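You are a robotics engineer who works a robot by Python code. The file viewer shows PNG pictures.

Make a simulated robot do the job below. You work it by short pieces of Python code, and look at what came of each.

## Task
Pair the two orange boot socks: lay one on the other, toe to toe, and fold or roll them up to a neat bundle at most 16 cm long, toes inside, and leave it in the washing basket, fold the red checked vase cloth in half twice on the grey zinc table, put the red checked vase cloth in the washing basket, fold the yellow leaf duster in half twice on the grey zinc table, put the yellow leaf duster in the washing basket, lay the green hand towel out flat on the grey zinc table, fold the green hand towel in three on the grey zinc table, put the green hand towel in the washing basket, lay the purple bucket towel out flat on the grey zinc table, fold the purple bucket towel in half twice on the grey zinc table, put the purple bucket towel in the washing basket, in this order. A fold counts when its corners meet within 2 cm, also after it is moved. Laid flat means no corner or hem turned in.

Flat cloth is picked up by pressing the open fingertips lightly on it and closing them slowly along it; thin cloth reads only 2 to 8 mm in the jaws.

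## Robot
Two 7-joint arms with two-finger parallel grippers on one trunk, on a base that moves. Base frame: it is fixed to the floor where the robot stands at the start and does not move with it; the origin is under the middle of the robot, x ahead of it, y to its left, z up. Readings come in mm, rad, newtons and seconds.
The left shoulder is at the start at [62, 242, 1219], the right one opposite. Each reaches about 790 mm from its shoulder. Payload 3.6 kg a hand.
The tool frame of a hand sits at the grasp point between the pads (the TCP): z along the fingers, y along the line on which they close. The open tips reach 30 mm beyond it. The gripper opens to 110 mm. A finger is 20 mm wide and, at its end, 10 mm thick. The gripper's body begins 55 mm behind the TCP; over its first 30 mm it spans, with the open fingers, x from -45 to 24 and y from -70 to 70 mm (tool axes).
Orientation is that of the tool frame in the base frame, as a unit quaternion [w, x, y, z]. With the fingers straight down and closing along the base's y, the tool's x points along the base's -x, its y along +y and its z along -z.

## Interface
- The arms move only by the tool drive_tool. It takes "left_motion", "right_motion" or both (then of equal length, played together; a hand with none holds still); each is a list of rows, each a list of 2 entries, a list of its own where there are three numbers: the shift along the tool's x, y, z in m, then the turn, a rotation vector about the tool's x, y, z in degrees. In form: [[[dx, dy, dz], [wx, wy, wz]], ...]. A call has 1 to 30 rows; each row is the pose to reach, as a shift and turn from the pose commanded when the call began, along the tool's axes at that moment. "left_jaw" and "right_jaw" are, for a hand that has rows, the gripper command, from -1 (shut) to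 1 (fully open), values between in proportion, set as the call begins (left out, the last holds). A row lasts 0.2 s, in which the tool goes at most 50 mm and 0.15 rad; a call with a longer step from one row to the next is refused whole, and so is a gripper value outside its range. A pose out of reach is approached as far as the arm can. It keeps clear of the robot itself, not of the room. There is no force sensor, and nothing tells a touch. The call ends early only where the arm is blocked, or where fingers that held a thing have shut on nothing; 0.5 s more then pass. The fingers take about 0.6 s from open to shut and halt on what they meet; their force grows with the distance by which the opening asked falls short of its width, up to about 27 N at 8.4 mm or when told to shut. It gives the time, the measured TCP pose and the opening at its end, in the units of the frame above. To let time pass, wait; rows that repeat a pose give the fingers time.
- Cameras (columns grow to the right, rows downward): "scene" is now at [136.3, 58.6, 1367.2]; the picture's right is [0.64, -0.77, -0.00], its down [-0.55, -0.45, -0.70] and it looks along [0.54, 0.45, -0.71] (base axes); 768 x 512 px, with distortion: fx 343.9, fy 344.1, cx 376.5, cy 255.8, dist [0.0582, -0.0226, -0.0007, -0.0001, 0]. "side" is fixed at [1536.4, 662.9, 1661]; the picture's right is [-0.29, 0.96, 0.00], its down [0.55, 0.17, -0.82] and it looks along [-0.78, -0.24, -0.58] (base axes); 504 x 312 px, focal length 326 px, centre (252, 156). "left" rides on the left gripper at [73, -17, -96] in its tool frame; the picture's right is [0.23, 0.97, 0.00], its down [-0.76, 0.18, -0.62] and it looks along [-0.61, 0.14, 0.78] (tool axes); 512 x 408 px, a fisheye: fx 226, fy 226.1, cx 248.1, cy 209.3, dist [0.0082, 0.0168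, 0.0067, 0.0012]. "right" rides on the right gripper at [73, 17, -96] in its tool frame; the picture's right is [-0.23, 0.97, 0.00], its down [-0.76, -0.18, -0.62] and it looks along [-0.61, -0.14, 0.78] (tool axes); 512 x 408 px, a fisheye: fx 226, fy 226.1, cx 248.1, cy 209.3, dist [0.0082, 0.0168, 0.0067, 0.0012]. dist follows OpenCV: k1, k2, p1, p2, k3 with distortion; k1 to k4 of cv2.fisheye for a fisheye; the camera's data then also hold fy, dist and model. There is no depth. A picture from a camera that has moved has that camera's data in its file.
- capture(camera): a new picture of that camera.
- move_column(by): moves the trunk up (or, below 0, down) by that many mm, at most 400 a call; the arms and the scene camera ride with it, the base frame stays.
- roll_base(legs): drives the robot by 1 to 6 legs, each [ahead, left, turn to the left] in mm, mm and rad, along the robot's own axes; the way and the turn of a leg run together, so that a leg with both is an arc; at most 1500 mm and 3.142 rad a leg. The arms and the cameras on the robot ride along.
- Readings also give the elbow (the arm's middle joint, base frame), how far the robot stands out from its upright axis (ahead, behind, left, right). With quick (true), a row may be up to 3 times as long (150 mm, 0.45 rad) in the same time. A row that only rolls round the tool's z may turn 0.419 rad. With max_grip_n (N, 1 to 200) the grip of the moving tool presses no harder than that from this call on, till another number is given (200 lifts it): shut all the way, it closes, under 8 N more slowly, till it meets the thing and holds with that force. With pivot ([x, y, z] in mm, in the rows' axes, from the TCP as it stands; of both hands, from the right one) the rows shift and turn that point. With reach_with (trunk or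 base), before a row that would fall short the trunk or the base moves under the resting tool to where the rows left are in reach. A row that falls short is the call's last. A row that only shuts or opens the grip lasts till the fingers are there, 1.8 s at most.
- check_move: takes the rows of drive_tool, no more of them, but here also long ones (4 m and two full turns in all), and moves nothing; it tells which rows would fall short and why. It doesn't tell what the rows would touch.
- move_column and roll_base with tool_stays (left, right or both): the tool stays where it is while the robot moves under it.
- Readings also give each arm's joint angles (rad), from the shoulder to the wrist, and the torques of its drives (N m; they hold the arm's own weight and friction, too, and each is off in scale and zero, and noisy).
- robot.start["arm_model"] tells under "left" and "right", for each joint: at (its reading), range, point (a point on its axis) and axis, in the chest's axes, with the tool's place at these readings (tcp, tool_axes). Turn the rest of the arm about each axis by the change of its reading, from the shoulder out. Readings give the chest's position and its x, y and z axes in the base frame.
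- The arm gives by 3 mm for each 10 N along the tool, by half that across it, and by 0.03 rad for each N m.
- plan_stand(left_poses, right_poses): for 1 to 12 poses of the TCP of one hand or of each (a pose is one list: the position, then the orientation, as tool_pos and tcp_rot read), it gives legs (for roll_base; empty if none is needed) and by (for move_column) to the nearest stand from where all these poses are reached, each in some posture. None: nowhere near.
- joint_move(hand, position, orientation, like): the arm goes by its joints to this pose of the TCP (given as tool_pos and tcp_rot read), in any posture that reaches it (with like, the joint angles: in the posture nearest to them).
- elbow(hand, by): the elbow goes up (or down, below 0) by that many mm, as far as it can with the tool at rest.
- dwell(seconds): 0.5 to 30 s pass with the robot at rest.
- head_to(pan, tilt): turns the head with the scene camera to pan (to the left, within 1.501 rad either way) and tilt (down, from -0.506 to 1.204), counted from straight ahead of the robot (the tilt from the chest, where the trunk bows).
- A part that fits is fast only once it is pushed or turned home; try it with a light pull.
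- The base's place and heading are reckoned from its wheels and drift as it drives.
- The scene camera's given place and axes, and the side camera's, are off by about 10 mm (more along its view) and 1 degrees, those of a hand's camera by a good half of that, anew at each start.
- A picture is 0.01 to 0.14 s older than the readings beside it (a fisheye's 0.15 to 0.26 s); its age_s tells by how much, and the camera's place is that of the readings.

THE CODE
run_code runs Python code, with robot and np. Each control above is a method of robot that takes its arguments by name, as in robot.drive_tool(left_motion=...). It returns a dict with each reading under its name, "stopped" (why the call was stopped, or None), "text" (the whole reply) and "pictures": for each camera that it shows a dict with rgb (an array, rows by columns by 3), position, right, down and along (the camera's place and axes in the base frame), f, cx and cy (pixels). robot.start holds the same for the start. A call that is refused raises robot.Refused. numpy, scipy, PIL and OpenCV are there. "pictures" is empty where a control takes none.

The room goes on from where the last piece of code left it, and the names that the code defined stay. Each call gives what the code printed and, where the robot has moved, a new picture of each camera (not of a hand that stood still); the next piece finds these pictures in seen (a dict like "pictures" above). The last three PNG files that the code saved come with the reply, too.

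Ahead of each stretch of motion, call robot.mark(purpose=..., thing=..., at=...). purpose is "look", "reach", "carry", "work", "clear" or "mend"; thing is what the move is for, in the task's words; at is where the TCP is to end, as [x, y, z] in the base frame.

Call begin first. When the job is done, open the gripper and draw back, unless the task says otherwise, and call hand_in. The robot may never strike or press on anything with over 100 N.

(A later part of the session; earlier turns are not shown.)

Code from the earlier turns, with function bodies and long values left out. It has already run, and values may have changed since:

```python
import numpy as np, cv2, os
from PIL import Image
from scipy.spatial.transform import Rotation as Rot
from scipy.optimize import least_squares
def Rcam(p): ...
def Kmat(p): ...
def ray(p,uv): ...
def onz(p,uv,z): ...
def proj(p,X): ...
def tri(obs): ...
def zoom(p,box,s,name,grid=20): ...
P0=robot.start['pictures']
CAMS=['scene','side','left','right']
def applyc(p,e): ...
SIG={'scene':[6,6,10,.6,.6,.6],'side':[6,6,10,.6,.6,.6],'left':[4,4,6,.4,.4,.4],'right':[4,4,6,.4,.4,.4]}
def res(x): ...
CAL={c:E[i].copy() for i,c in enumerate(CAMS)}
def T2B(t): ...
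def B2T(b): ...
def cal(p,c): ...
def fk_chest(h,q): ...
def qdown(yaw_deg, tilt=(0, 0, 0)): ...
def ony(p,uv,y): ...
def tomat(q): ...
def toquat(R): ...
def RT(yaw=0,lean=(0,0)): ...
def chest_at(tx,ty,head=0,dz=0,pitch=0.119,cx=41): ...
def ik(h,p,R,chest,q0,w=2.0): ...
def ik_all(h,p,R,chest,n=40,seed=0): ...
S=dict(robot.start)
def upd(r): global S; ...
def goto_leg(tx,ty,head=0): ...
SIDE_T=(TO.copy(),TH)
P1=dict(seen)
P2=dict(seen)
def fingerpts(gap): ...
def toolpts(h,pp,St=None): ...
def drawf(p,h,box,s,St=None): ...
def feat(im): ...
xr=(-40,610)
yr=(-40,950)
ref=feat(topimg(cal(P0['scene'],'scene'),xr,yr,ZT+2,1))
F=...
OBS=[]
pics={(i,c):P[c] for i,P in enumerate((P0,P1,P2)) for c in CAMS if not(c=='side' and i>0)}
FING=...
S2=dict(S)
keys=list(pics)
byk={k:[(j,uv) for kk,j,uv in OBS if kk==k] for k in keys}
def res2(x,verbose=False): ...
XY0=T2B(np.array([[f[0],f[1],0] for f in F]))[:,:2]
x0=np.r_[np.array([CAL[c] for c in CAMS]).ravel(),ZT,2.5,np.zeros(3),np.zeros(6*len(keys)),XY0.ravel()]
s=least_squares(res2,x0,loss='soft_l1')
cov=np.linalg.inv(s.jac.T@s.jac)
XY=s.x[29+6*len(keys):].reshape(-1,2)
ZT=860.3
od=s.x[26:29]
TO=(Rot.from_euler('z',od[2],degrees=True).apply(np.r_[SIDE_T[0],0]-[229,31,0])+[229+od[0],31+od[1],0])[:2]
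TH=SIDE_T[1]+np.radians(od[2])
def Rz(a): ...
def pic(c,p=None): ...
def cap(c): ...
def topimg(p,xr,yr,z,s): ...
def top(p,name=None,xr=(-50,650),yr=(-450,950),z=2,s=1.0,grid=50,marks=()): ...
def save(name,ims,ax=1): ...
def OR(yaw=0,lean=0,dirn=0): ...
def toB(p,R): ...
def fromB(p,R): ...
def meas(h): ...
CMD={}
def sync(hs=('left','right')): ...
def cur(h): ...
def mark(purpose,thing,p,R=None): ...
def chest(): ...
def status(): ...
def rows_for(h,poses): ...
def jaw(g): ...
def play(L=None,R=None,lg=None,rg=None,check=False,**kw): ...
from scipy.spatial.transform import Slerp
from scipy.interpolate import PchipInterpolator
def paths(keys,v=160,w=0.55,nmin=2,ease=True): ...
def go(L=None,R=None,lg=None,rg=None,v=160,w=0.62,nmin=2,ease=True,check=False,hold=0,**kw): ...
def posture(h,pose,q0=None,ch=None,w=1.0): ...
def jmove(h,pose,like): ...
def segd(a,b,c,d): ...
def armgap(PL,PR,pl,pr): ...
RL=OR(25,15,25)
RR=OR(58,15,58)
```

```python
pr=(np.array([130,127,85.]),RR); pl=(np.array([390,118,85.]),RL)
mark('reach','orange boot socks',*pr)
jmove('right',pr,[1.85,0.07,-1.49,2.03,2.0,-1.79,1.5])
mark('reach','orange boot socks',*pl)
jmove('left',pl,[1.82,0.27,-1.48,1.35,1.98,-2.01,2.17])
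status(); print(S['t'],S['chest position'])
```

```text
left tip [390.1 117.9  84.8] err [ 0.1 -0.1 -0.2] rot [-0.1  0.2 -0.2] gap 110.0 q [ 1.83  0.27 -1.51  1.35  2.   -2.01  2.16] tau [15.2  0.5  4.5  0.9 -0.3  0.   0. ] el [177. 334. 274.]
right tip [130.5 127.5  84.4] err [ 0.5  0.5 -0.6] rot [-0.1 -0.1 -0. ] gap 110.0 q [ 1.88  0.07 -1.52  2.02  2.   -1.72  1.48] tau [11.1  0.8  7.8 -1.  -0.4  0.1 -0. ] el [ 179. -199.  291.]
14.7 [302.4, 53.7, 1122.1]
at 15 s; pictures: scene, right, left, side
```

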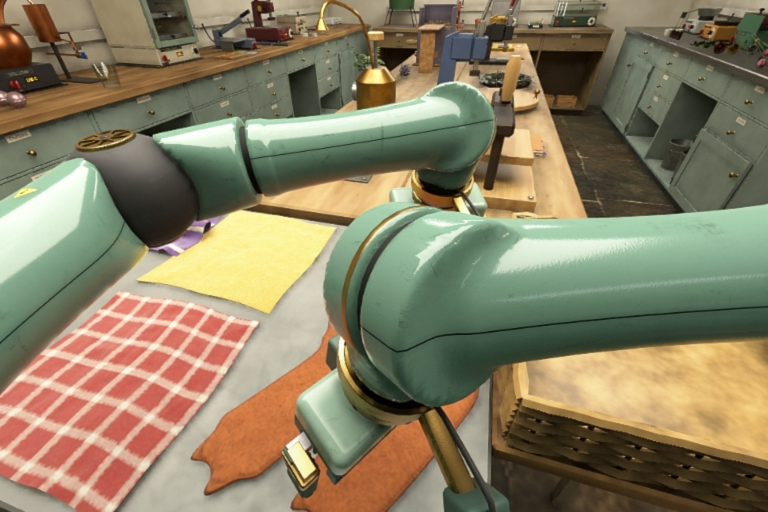

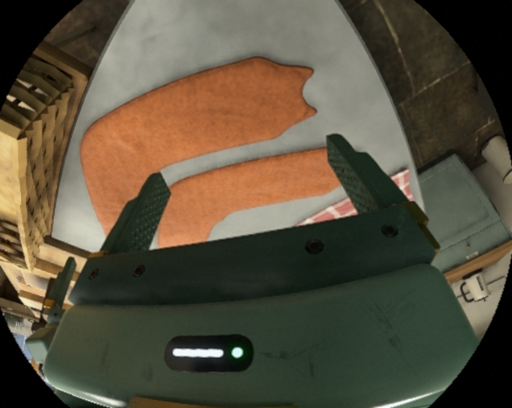

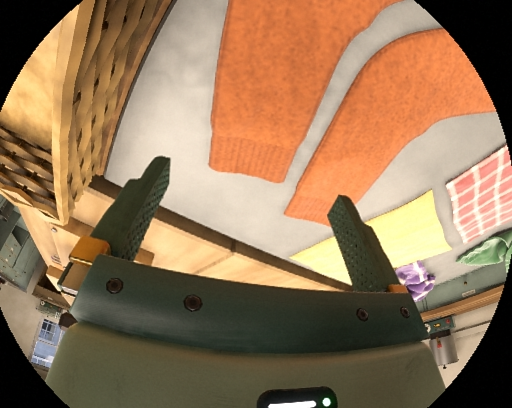

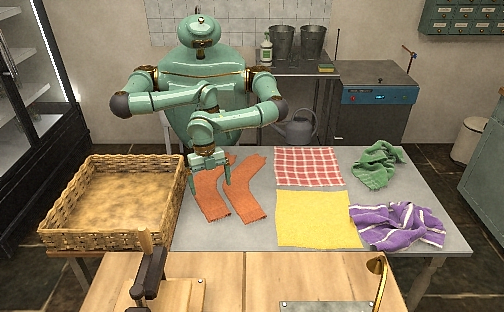

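```python
save('a.png',[top(pic('right'),xr=(20,500),yr=(-20,340),s=1.5,z=5,marks=[(130,127)]),top(pic('left'),xr=(20,500),yr=(-20,340),s=1.5,z=5,marks=[(390,118)])])
def wrench(h,St=None):
    St=St or S
    q=St[h+'_joint angles']; t,Rq,P,A=fk_chest(h,q); Rc=np.array(St['chest axes']).T
    J=np.array([np.cross(A[i],t+30*Rq[:,2]-P[i]) for i in range(7)])/1000
    return J@Rc.T   # torque per N in base axes
mark('reach','orange boot socks',[130,127,3],RR)
go(L=[([390,118,25],RL),([390,118,3.6],RL)],R=[([130,127,25],RR),([130,127,3.6],RR)],lg=42,rg=42,v=[120,45])
status(); print(wrench('left')[:,2].round(2),wrench('right')[:,2].round(2))
```

```text
["left joints allow a turn about the tool's z of: [5.061, -0.873]", "right joints allow a turn about the tool's z of: [1.571, -4.538]"]
left tip [390.2 117.6   6.4] err [ 0.2 -0.4  2.8] rot [ 0.2  0.1 -0.2] gap 41.9 q [ 1.68  0.27 -1.54  1.34  1.8  -1.87  2.11] tau [11.9  1.1  2.9  0.9 -0.1  0.1  0.1] el [176. 332. 227.]
right tip [129.8 126.8   4.4] err [-0.2 -0.2  0.8] rot [ 0.1 -0.   0.1] gap 41.6 q [ 1.69  0.07 -1.63  2.02  1.74 -1.67  1.46] tau [10.4 -0.5  6.1 -0.1 -0.   0.2 -0. ] el [ 178. -200.  227.]
[ 0.52 -0.02  0.29  0.03 -0.06 -0.03 -0.  ] [ 0.26 -0.03  0.35  0.04 -0.05  0.01  0.  ]
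at 16 s; pictures: scene, right, left, side, a.png
```

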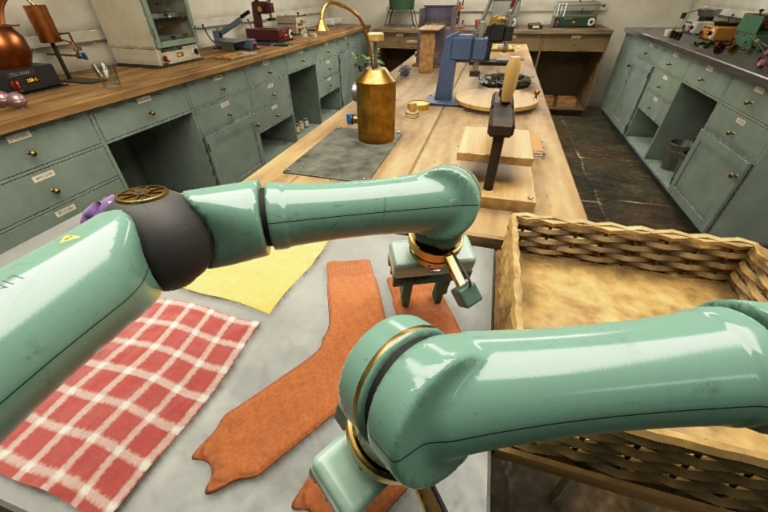

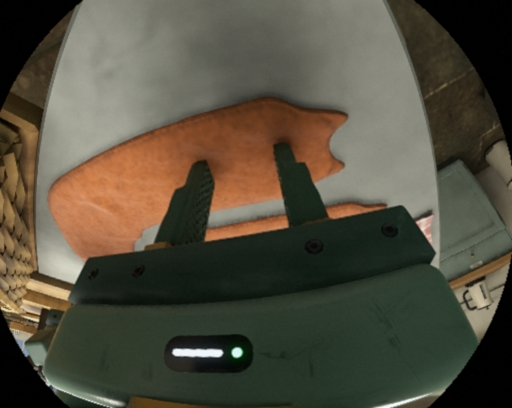

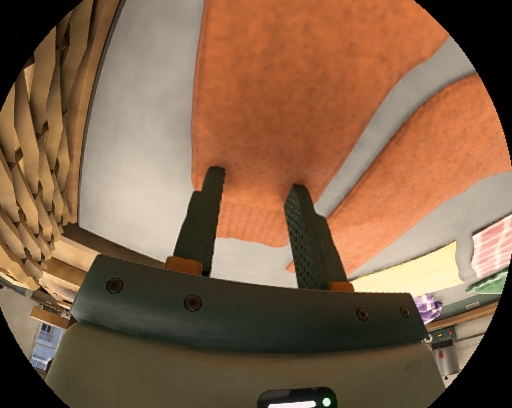

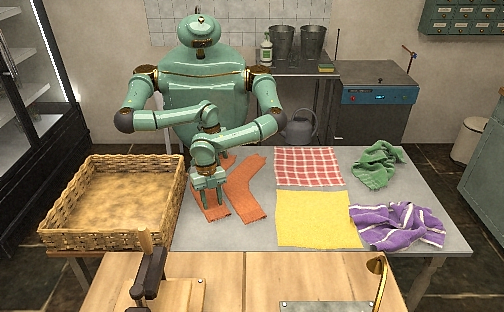

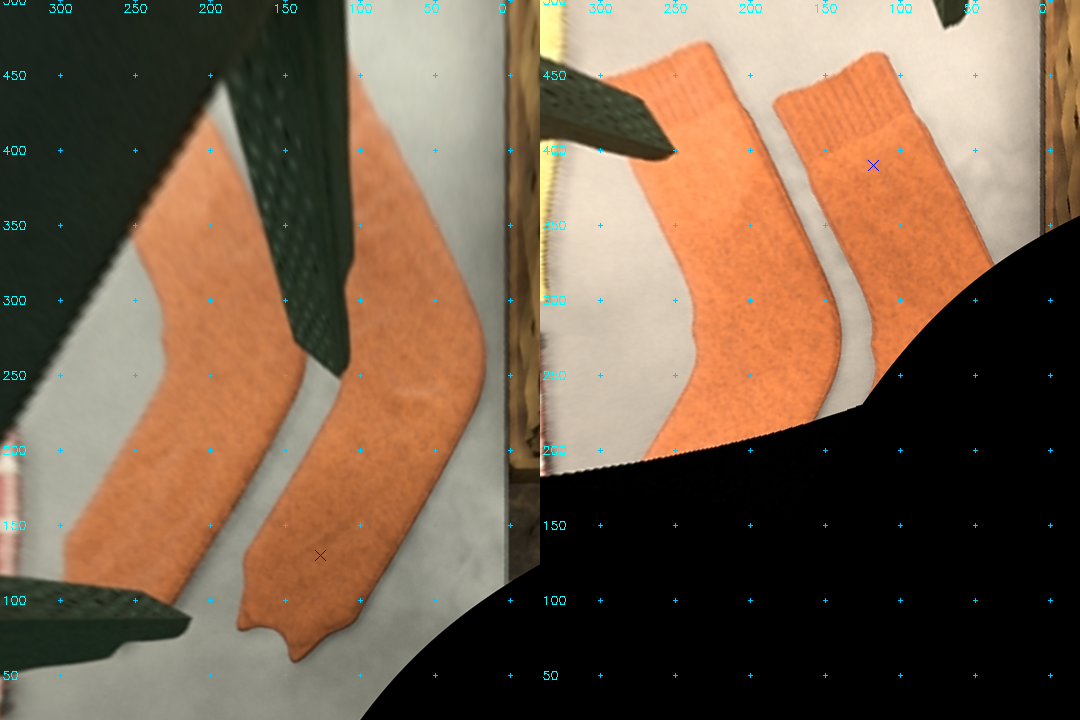

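```python
print(S['t'])
mark('reach','orange boot socks',[130,127,3],RR)
play(L=[([390,118,4.2],RL)]*5,R=[([130,127,2.6],RR)]*5,lg=0,rg=0,max_grip_n=20)
status(); print(S['t'])
```

```text
16.3
["left joints allow a turn about the tool's z of: [5.061, -0.873]", "right joints allow a turn about the tool's z of: [1.571, -4.538]"]
left tip [390.  117.6   6.7] err [ 0.  -0.4  2.5] rot [ 0.1 -0.3 -0. ] gap 3.4 q [ 1.68  0.27 -1.54  1.35  1.8  -1.87  2.12] tau [13.3  0.1  3.3  0.2 -0.3  0.   0.1] el [176. 334. 227.]
right tip [130.3 126.9   4.4] err [ 0.3 -0.1  1.8] rot [ 0.3 -0.2  0.2] gap 3.6 q [ 1.69  0.08 -1.63  2.02  1.74 -1.67  1.46] tau [ 9.9 -0.7  5.   1.   0.2  0.2  0. ] el [ 178. -201.  226.]
17.8
at 18 s; pictures: scene, right, left, side
```

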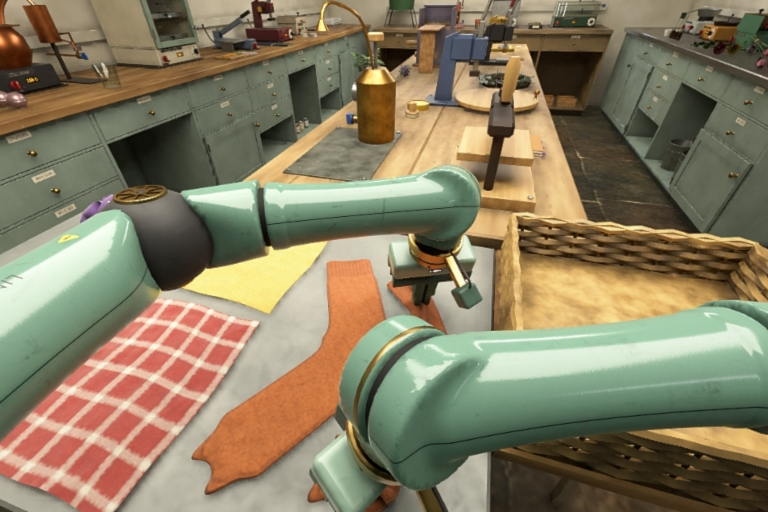

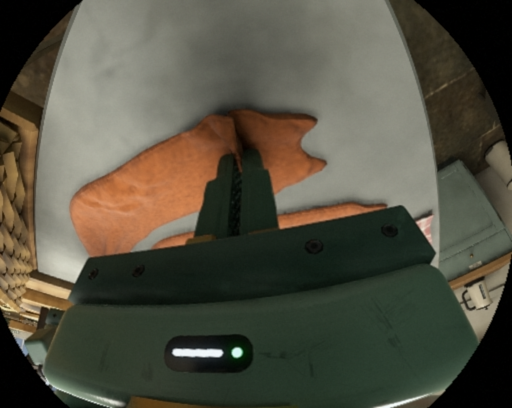

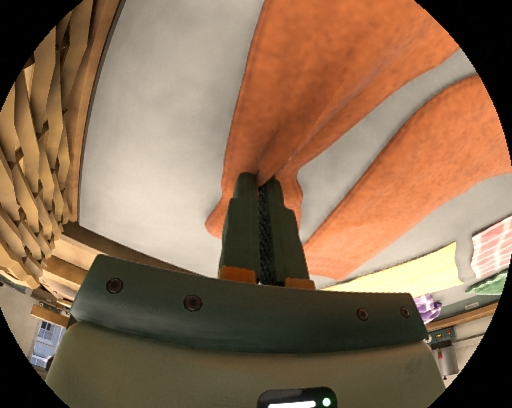

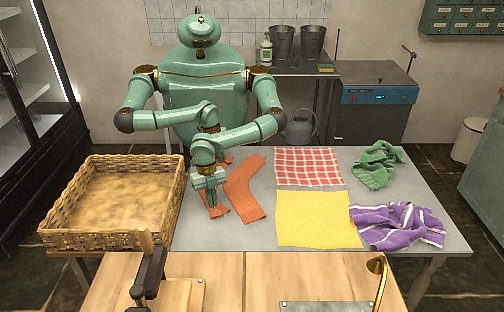

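```python
print(S['t'])
mark('carry','orange boot socks',[140,251,14],RR)
L=[([391,122,55],RL),([395,180,75],RL),([398,238,55],RL)]
R=[([130,131,55],RR),([134,190,75],RR),([140,252,55],RR)]
t=go(L=L,R=R,v=130,check=True)
if 'short' not in t: go(L=L,R=R,v=130)
status()
```

```text
17.8
check: every row is in reach
["left joints allow a turn about the tool's z of: [5.061, -1.047]", "right joints allow a turn about the tool's z of: [1.92, -4.363]"]
left tip [397.5 238.3  54.8] err [-0.5  0.3 -0.2] rot [-0.1 -0.   0.1] gap 3.6 q [ 1.74  0.58 -1.48  1.49  1.9  -1.92  1.96] tau [15.2  0.3  4.5  0.7 -0.2 -0.1  0.1] el [147. 424. 249.]
right tip [140.8 251.9  55.2] err [ 0.8 -0.1  0.2] rot [-0.2  0.   0.1] gap 3.4 q [ 1.8  -0.31 -1.55  1.52  1.91 -1.69  1.34] tau [11.  -0.6  8.4 -0.5 -0.3  0.2 -0. ] el [154. -82. 264.]
at 20 s; pictures: scene, right, left, side
```

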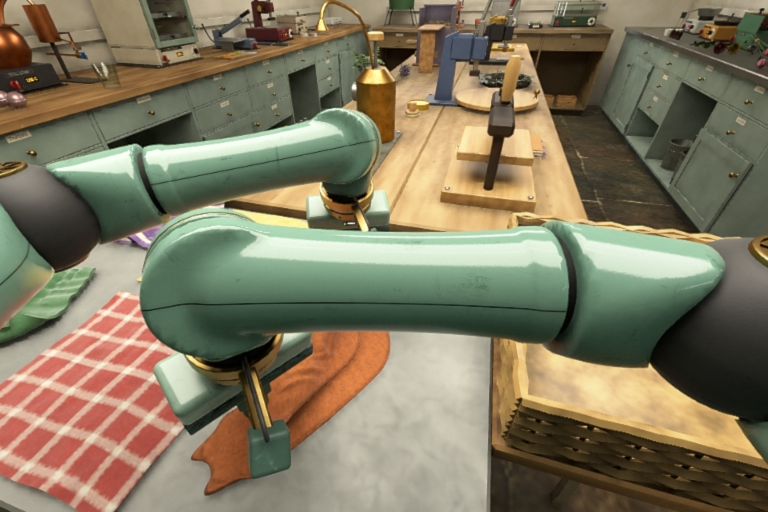

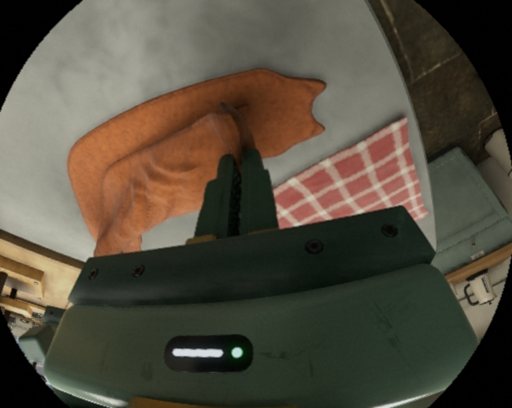

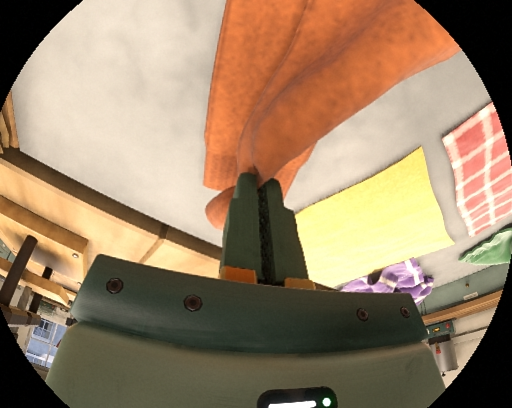

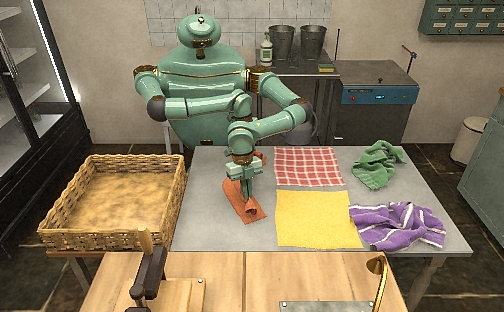

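```python
def gam(p,g=0.7):
    q=dict(p); q['rgb']=(255*(p['rgb']/255.)**g).astype(np.uint8); return q
zoom(gam(seen['right']),(50,50,370,270),4,'a.png',grid=0)
zoom(gam(seen['side']),(195,135,295,235),8,'b.png',grid=0)
zoom(gam(seen['scene']),(180,310,420,510),4,'c.png',grid=0)
```

```text
at 20 s; pictures: a.png, b.png, c.png
```

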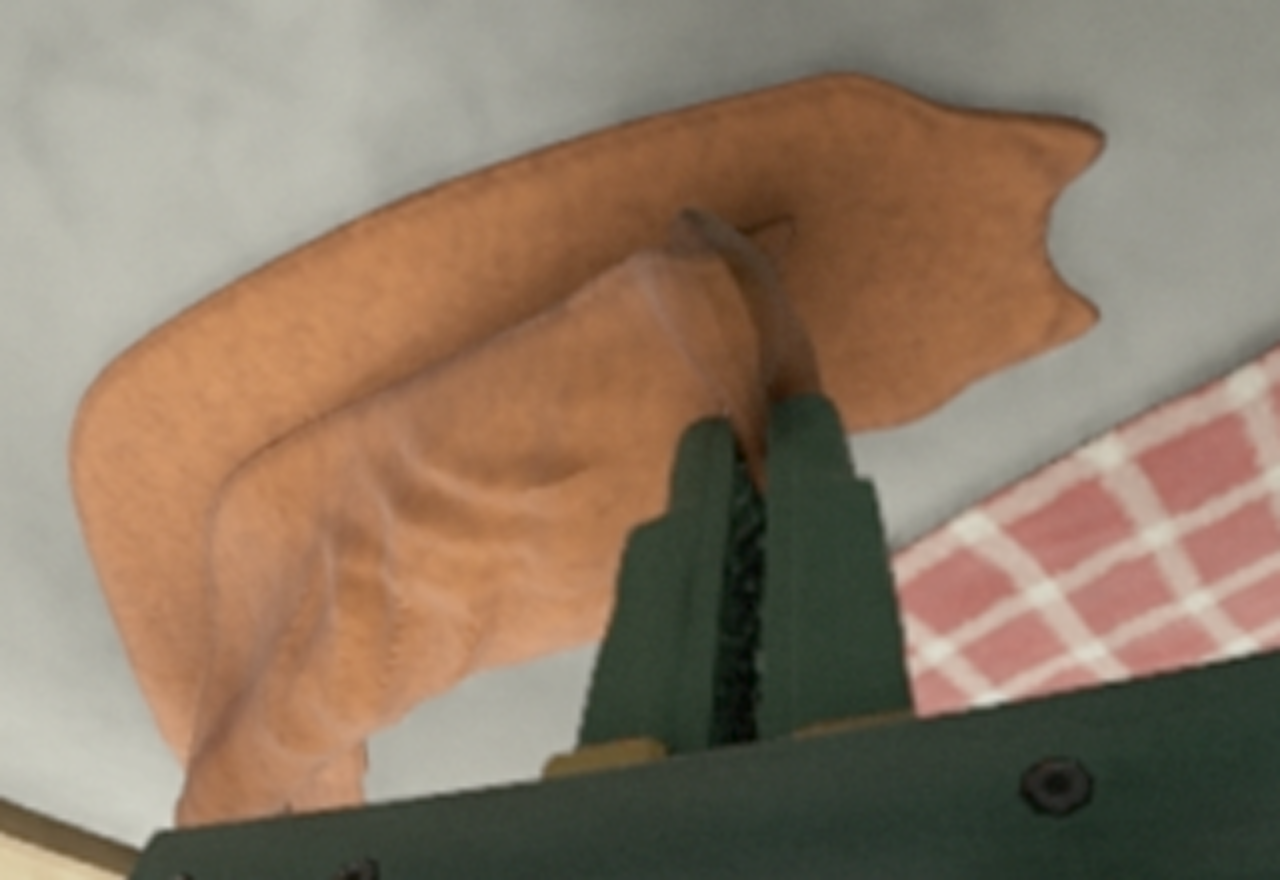

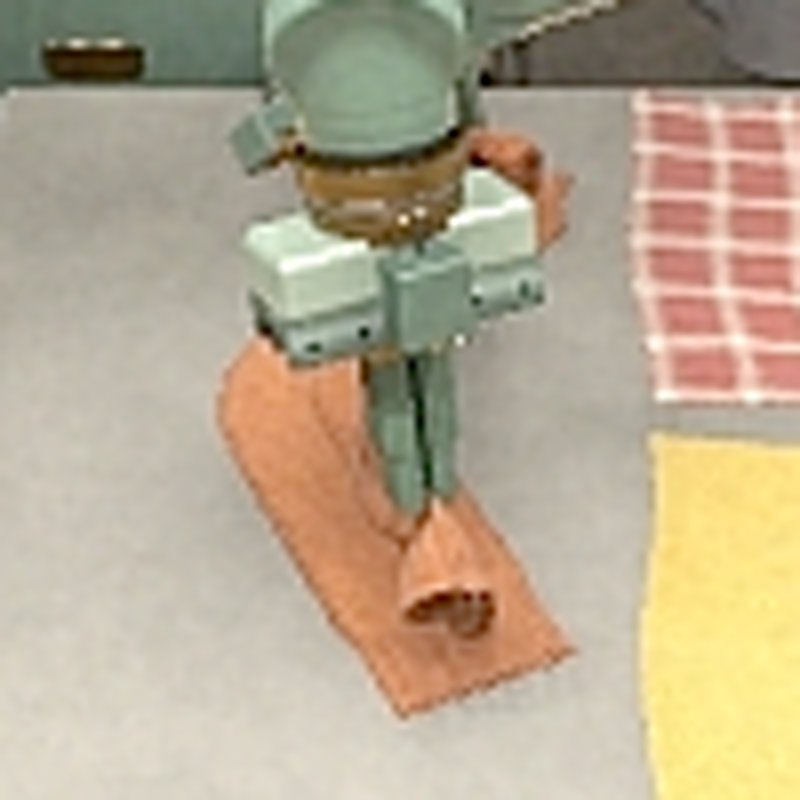

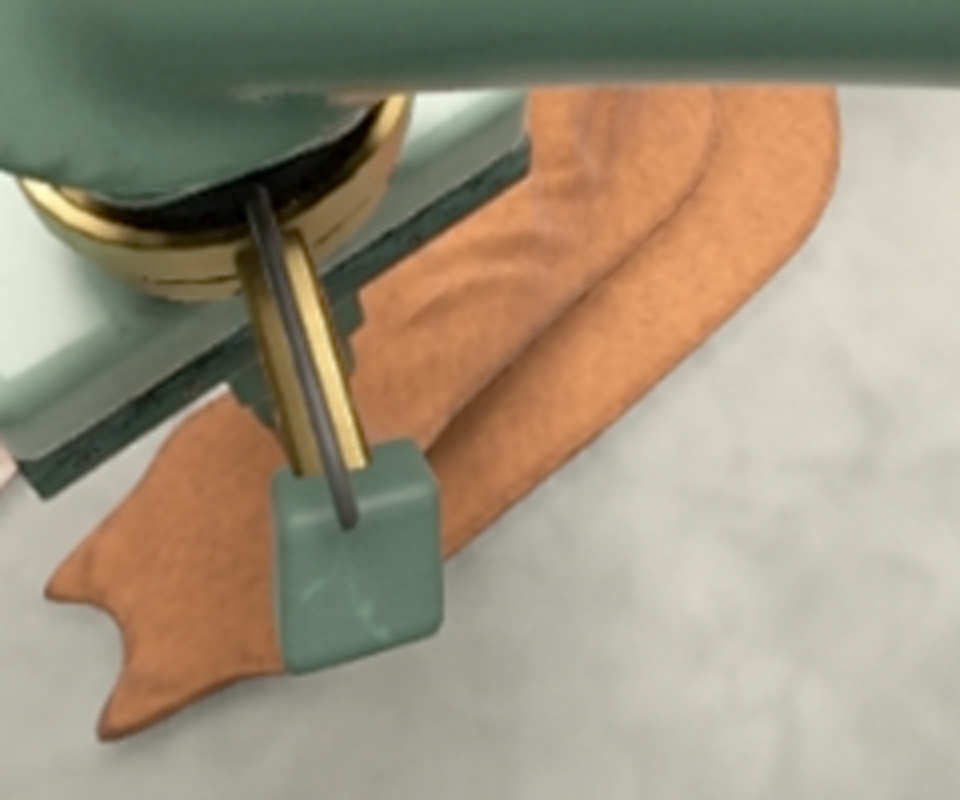

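```python
RR2=OR(58,20,58)
L=[([385,239,60],RL),([366,240,58],RL),([367,240,48],RL),([384,238,28],RL)]
R=[([127,258,66],RR),([105,270,64],RR2),([107,269,47],RR2),([125,259,25],RR2)]
t=go(L=L,R=R,v=80,check=True)
if 'short' not in t: go(L=L,R=R,v=80)
status()
```

```text
check: every row is in reach
["left joints allow a turn about the tool's z of: [5.061, -1.047]", "right joints allow a turn about the tool's z of: [1.571, -4.363]"]
left tip [383.9 237.9  27.3] err [-0.1 -0.1 -0.7] rot [-0.1  0.1  0.1] gap 3.6 q [ 1.69  0.61 -1.49  1.56  1.84 -1.88  1.99] tau [15.1  1.   4.6  1.  -0.3 -0.   0.1] el [141. 433. 236.]
right tip [125.  258.8  24.9] err [-0.  -0.2 -0.1] rot [-0.3  0.2  0.1] gap 3.4 q [ 1.72 -0.3  -1.61  1.62  1.71 -1.6   1.42] tau [11.2 -0.6  8.3  0.3 -0.2  0.1  0. ] el [156. -85. 241.]
at 23 s; pictures: scene, right, left, side
```

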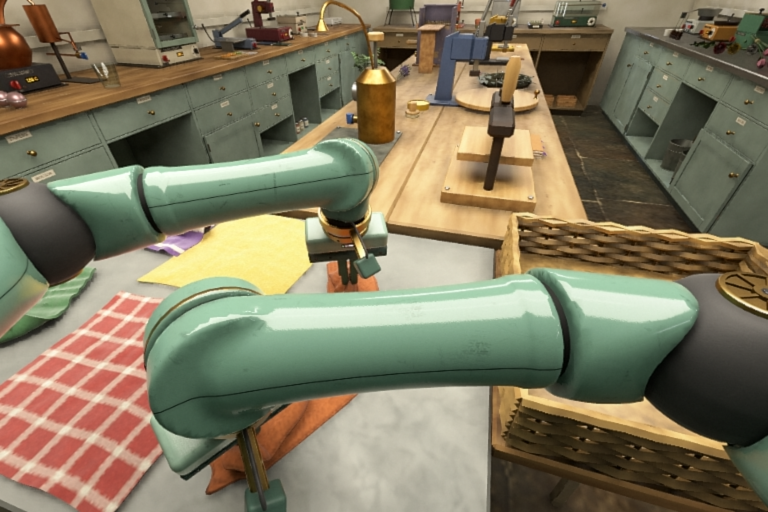

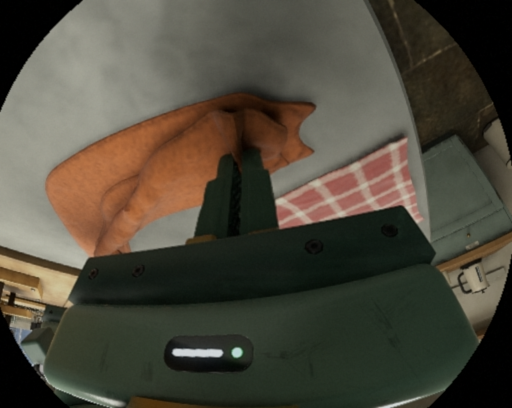

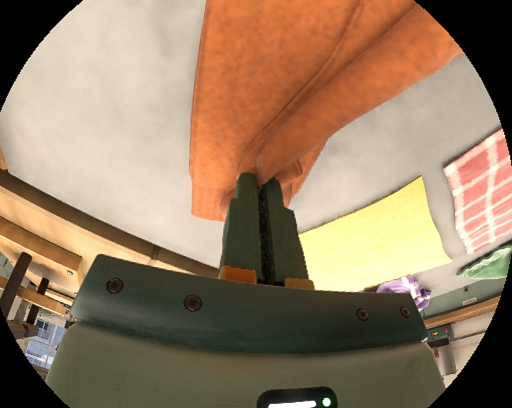

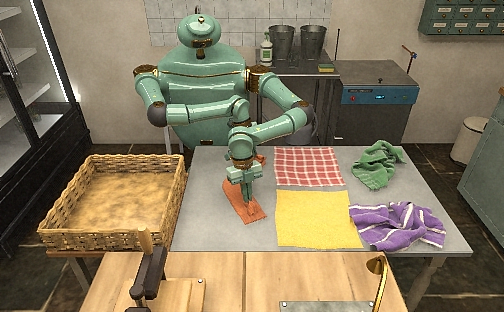

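```python
zoom(gam(seen['right']),(40,60,360,280),4,'a.png',grid=0)
zoom(gam(seen['left']),(170,0,470,250),4,'b.png',grid=0)
save('c.png',[top(gam(pic('right')),xr=(20,500),yr=(80,340),s=2,z=8),top(gam(pic('left')),xr=(20,500),yr=(80,340),s=2,z=8)])
```

```text
at 23 s; pictures: a.png, b.png, c.png
```

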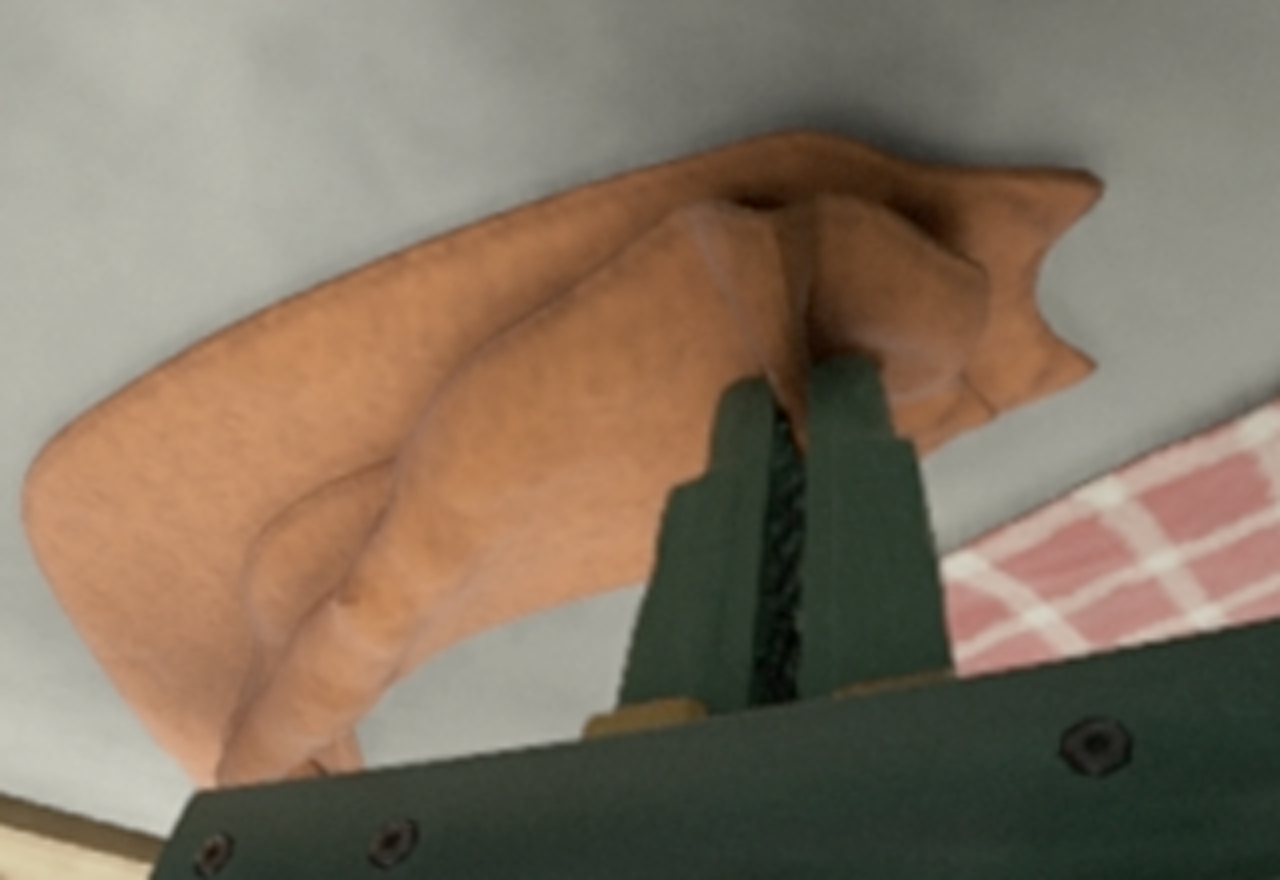

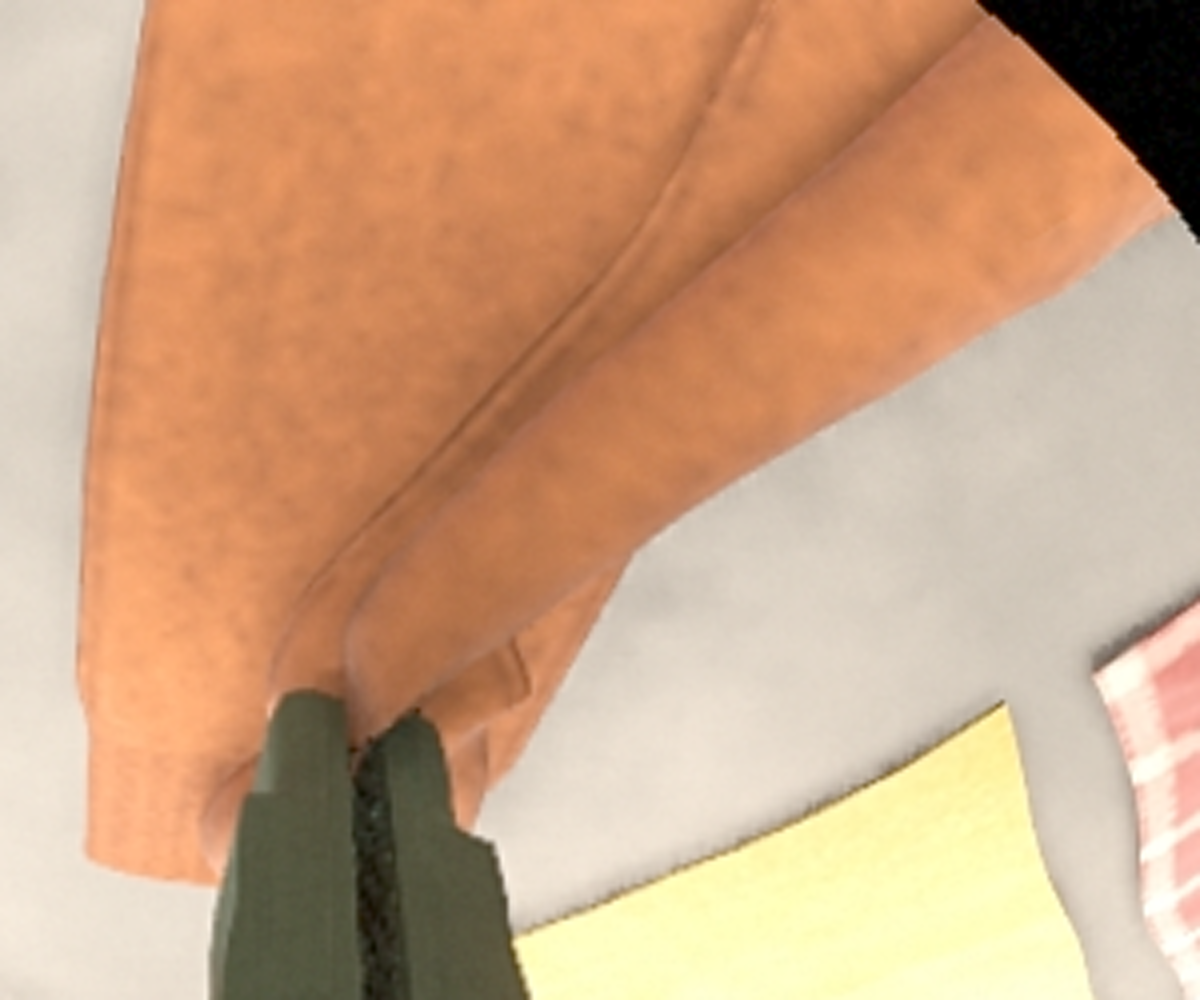

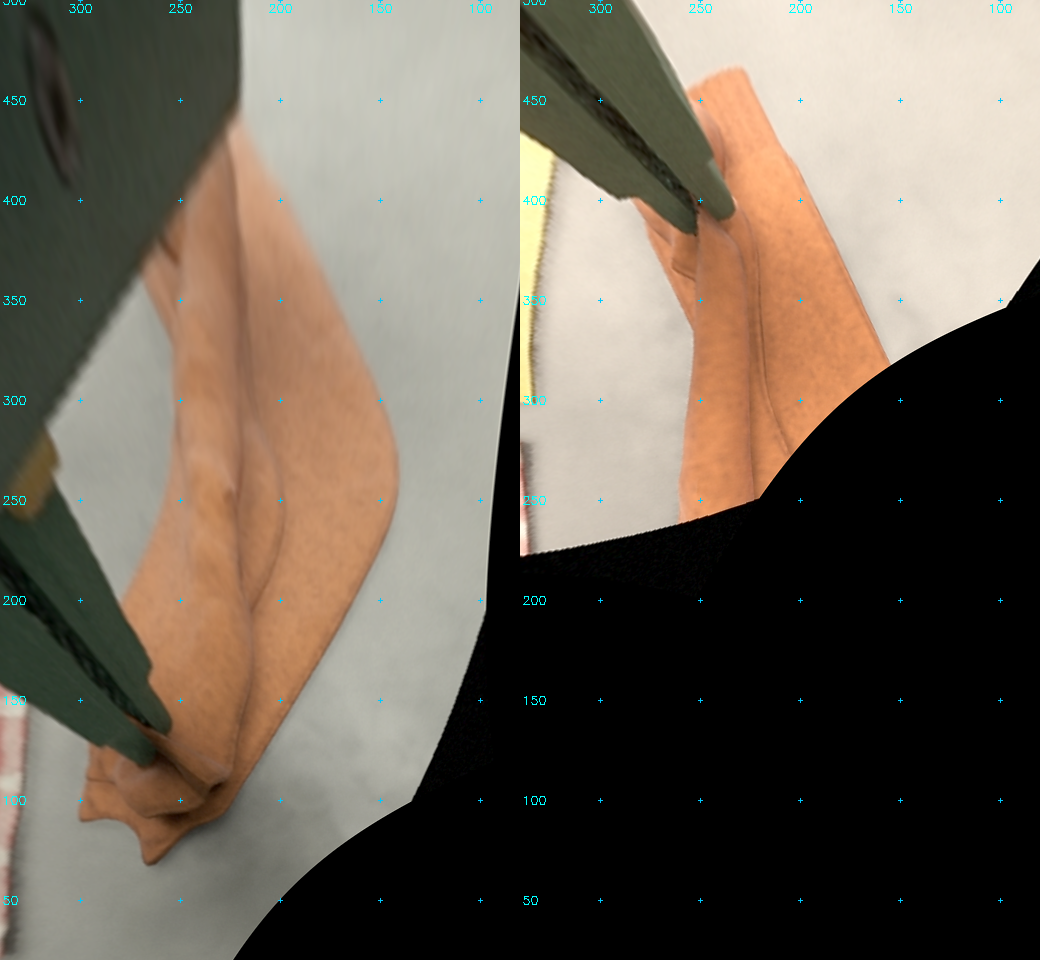

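```python
mark('mend','orange boot socks',[143,249,12],RR2)
R=[([122,245,80],RR2),([118,160,114],RR2),([117,178,100],RR2),([112,240,76],RR2),([108,270,60],RR2)]
L=[([378,218,85],RL),([373,118,114],RL),([371,126,100],RL),([360,158,77],RL),([355,182,62],RL)]
t=go(L=L,R=R,v=[130,130,80,90,90],check=True)
if 'short' not in t: go(L=L,R=R,v=[130,130,80,90,90])
status()
```

```text
check: every row is in reach
["left joints allow a turn about the tool's z of: [5.585, -0.873]", "right joints allow a turn about the tool's z of: [1.571, -4.538]"]
left tip [355.  181.9  61.8] err [-0.  -0.1 -0.2] rot [-0.1 -0.   0.1] gap 3.9 q [ 1.8   0.52 -1.53  1.65  1.97 -1.98  2.21] tau [15.1  0.8  5.  -0.1 -0.4 -0.   0.1] el [156. 407. 261.]
right tip [108.  269.5  60.2] err [-0.  -0.5  0.2] rot [-0.  -0.  -0.1] gap 3.4 q [ 1.81 -0.35 -1.55  1.62  1.8  -1.65  1.48] tau [ 9.9 -0.   8.3 -0.2 -0.3  0.2 -0. ] el [150. -72. 265.]
at 27 s; pictures: scene, right, left, side
```

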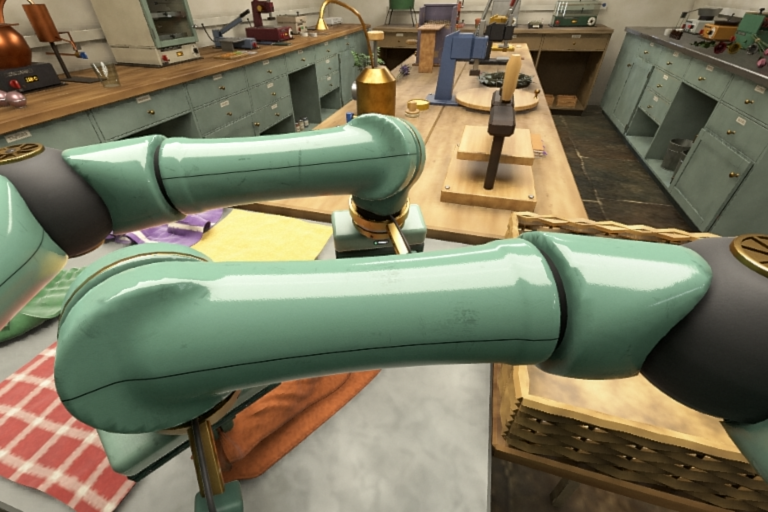

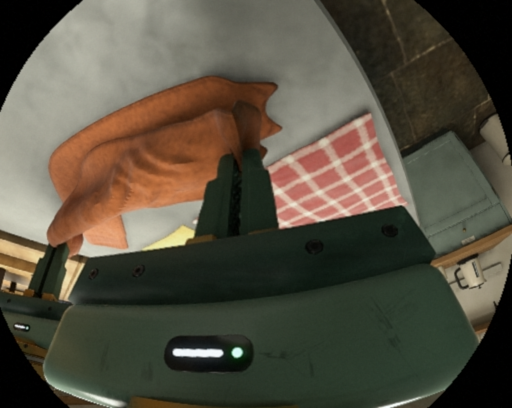

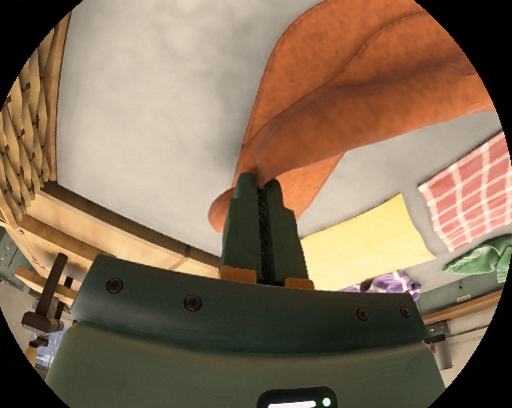

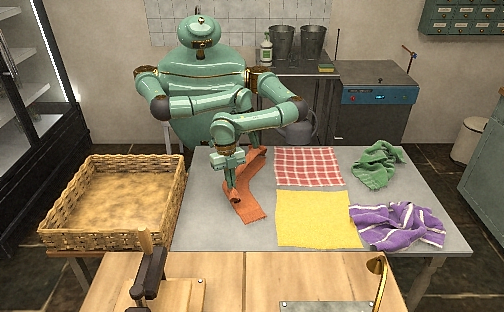

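```python
zoom(gam(seen['right']),(30,50,330,270),4,'a.png',grid=0)
save('c.png',[top(gam(pic('right')),xr=(20,500),yr=(80,340),s=2,z=8),top(gam(pic('left')),xr=(20,500),yr=(80,340),s=2,z=8)])
import shutil; print(shutil.which('gcc'),shutil.which('cc'),shutil.which('clang'),os.cpu_count())
```

```text
None None None 2
at 27 s; pictures: a.png, c.png
```

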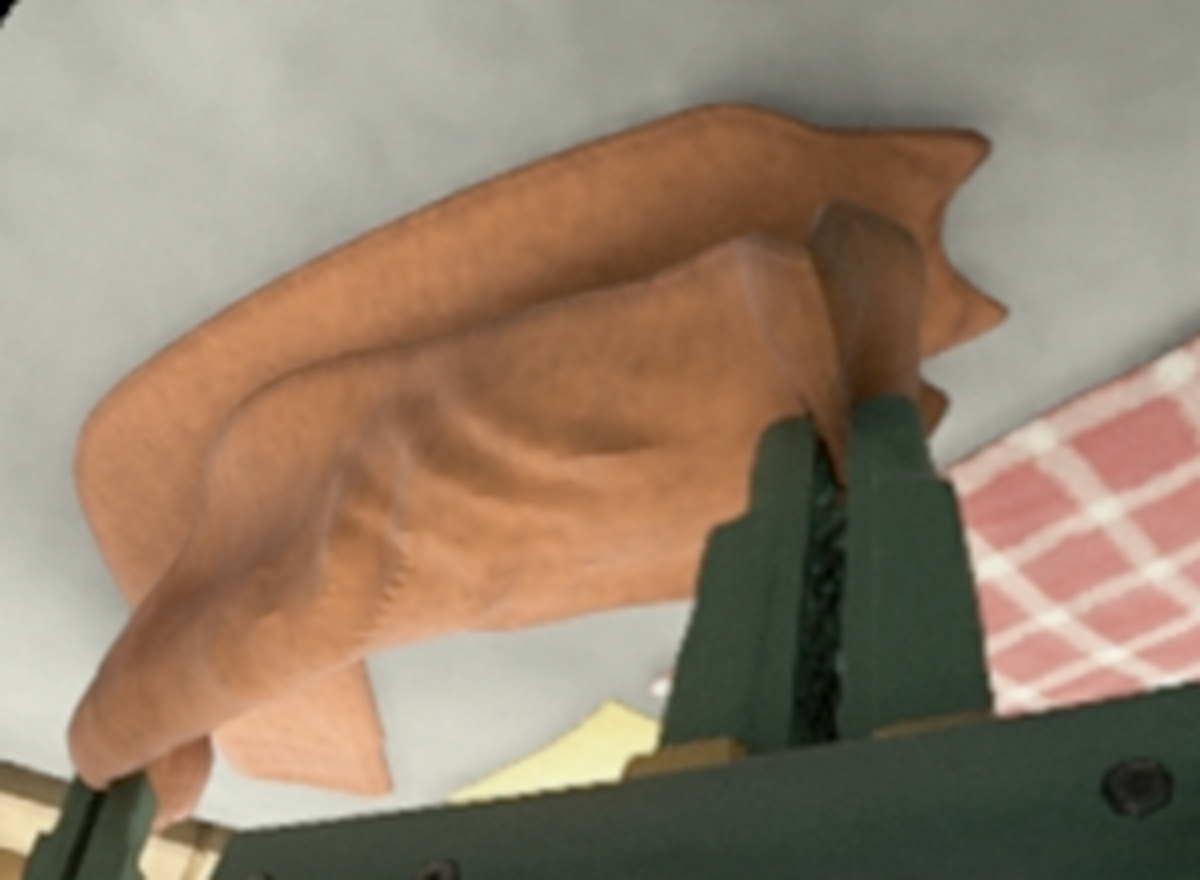

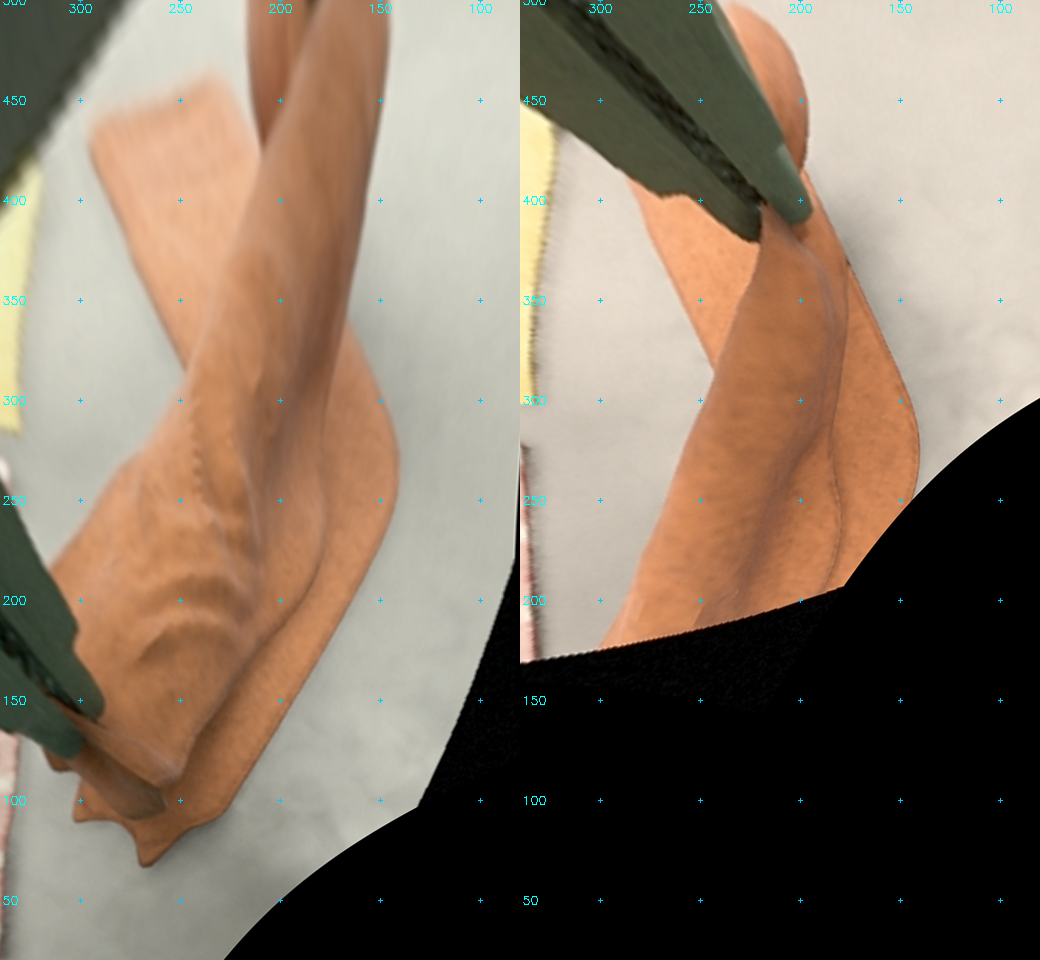

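```python
R=[([126,225,92],RR2),([138,165,106],RR2),([136,176,96],RR2),([125,232,72],RR2),([119,261,58],RR2),([138,252,38],RR2),([156,241,16],RR2)]
L=[([358,152,92],RL),([377,112,106],RL),([374,120,96],RL),([357,152,73],RL),([348,172,60],RL),([374,200,40],RL),([396,236,16],RL)]
v=[130,120,70,90,90,80,80]
t=go(L=L,R=R,v=v,check=True)
if 'short' not in t: go(L=L,R=R,v=v)
status()
a=cap('right'); b=cap('left')
zoom(gam(a),(30,50,350,270),4,'a.png',grid=0)
save('c.png',[top(gam(a),xr=(20,500),yr=(80,340),s=2,z=8),top(gam(b),xr=(20,500),yr=(80,340),s=2,z=8)])
```

```text
check: every row is in reach
["left joints allow a turn about the tool's z of: [4.887, -1.047]", "right joints allow a turn about the tool's z of: [1.745, -4.363]"]
left tip [396.3 236.7  15.4] err [ 0.3  0.7 -0.6] rot [-0.1  0.1  0.1] gap 3.6 q [ 1.68  0.58 -1.5   1.49  1.81 -1.84  1.94] tau [14.7  1.4  4.4  1.5 -0.3  0.1  0.2] el [146. 424. 230.]
right tip [155.7 240.5  16.2] err [-0.3 -0.5  0.2] rot [-0.1  0.1 -0. ] gap 3.4 q [ 1.7  -0.22 -1.61  1.62  1.69 -1.58  1.33] tau [11.7 -1.   7.8  0.4 -0.4  0.1  0. ] el [ 164. -108.  231.]
at 31 s; pictures: scene, right, left, side, a.png, c.png
```

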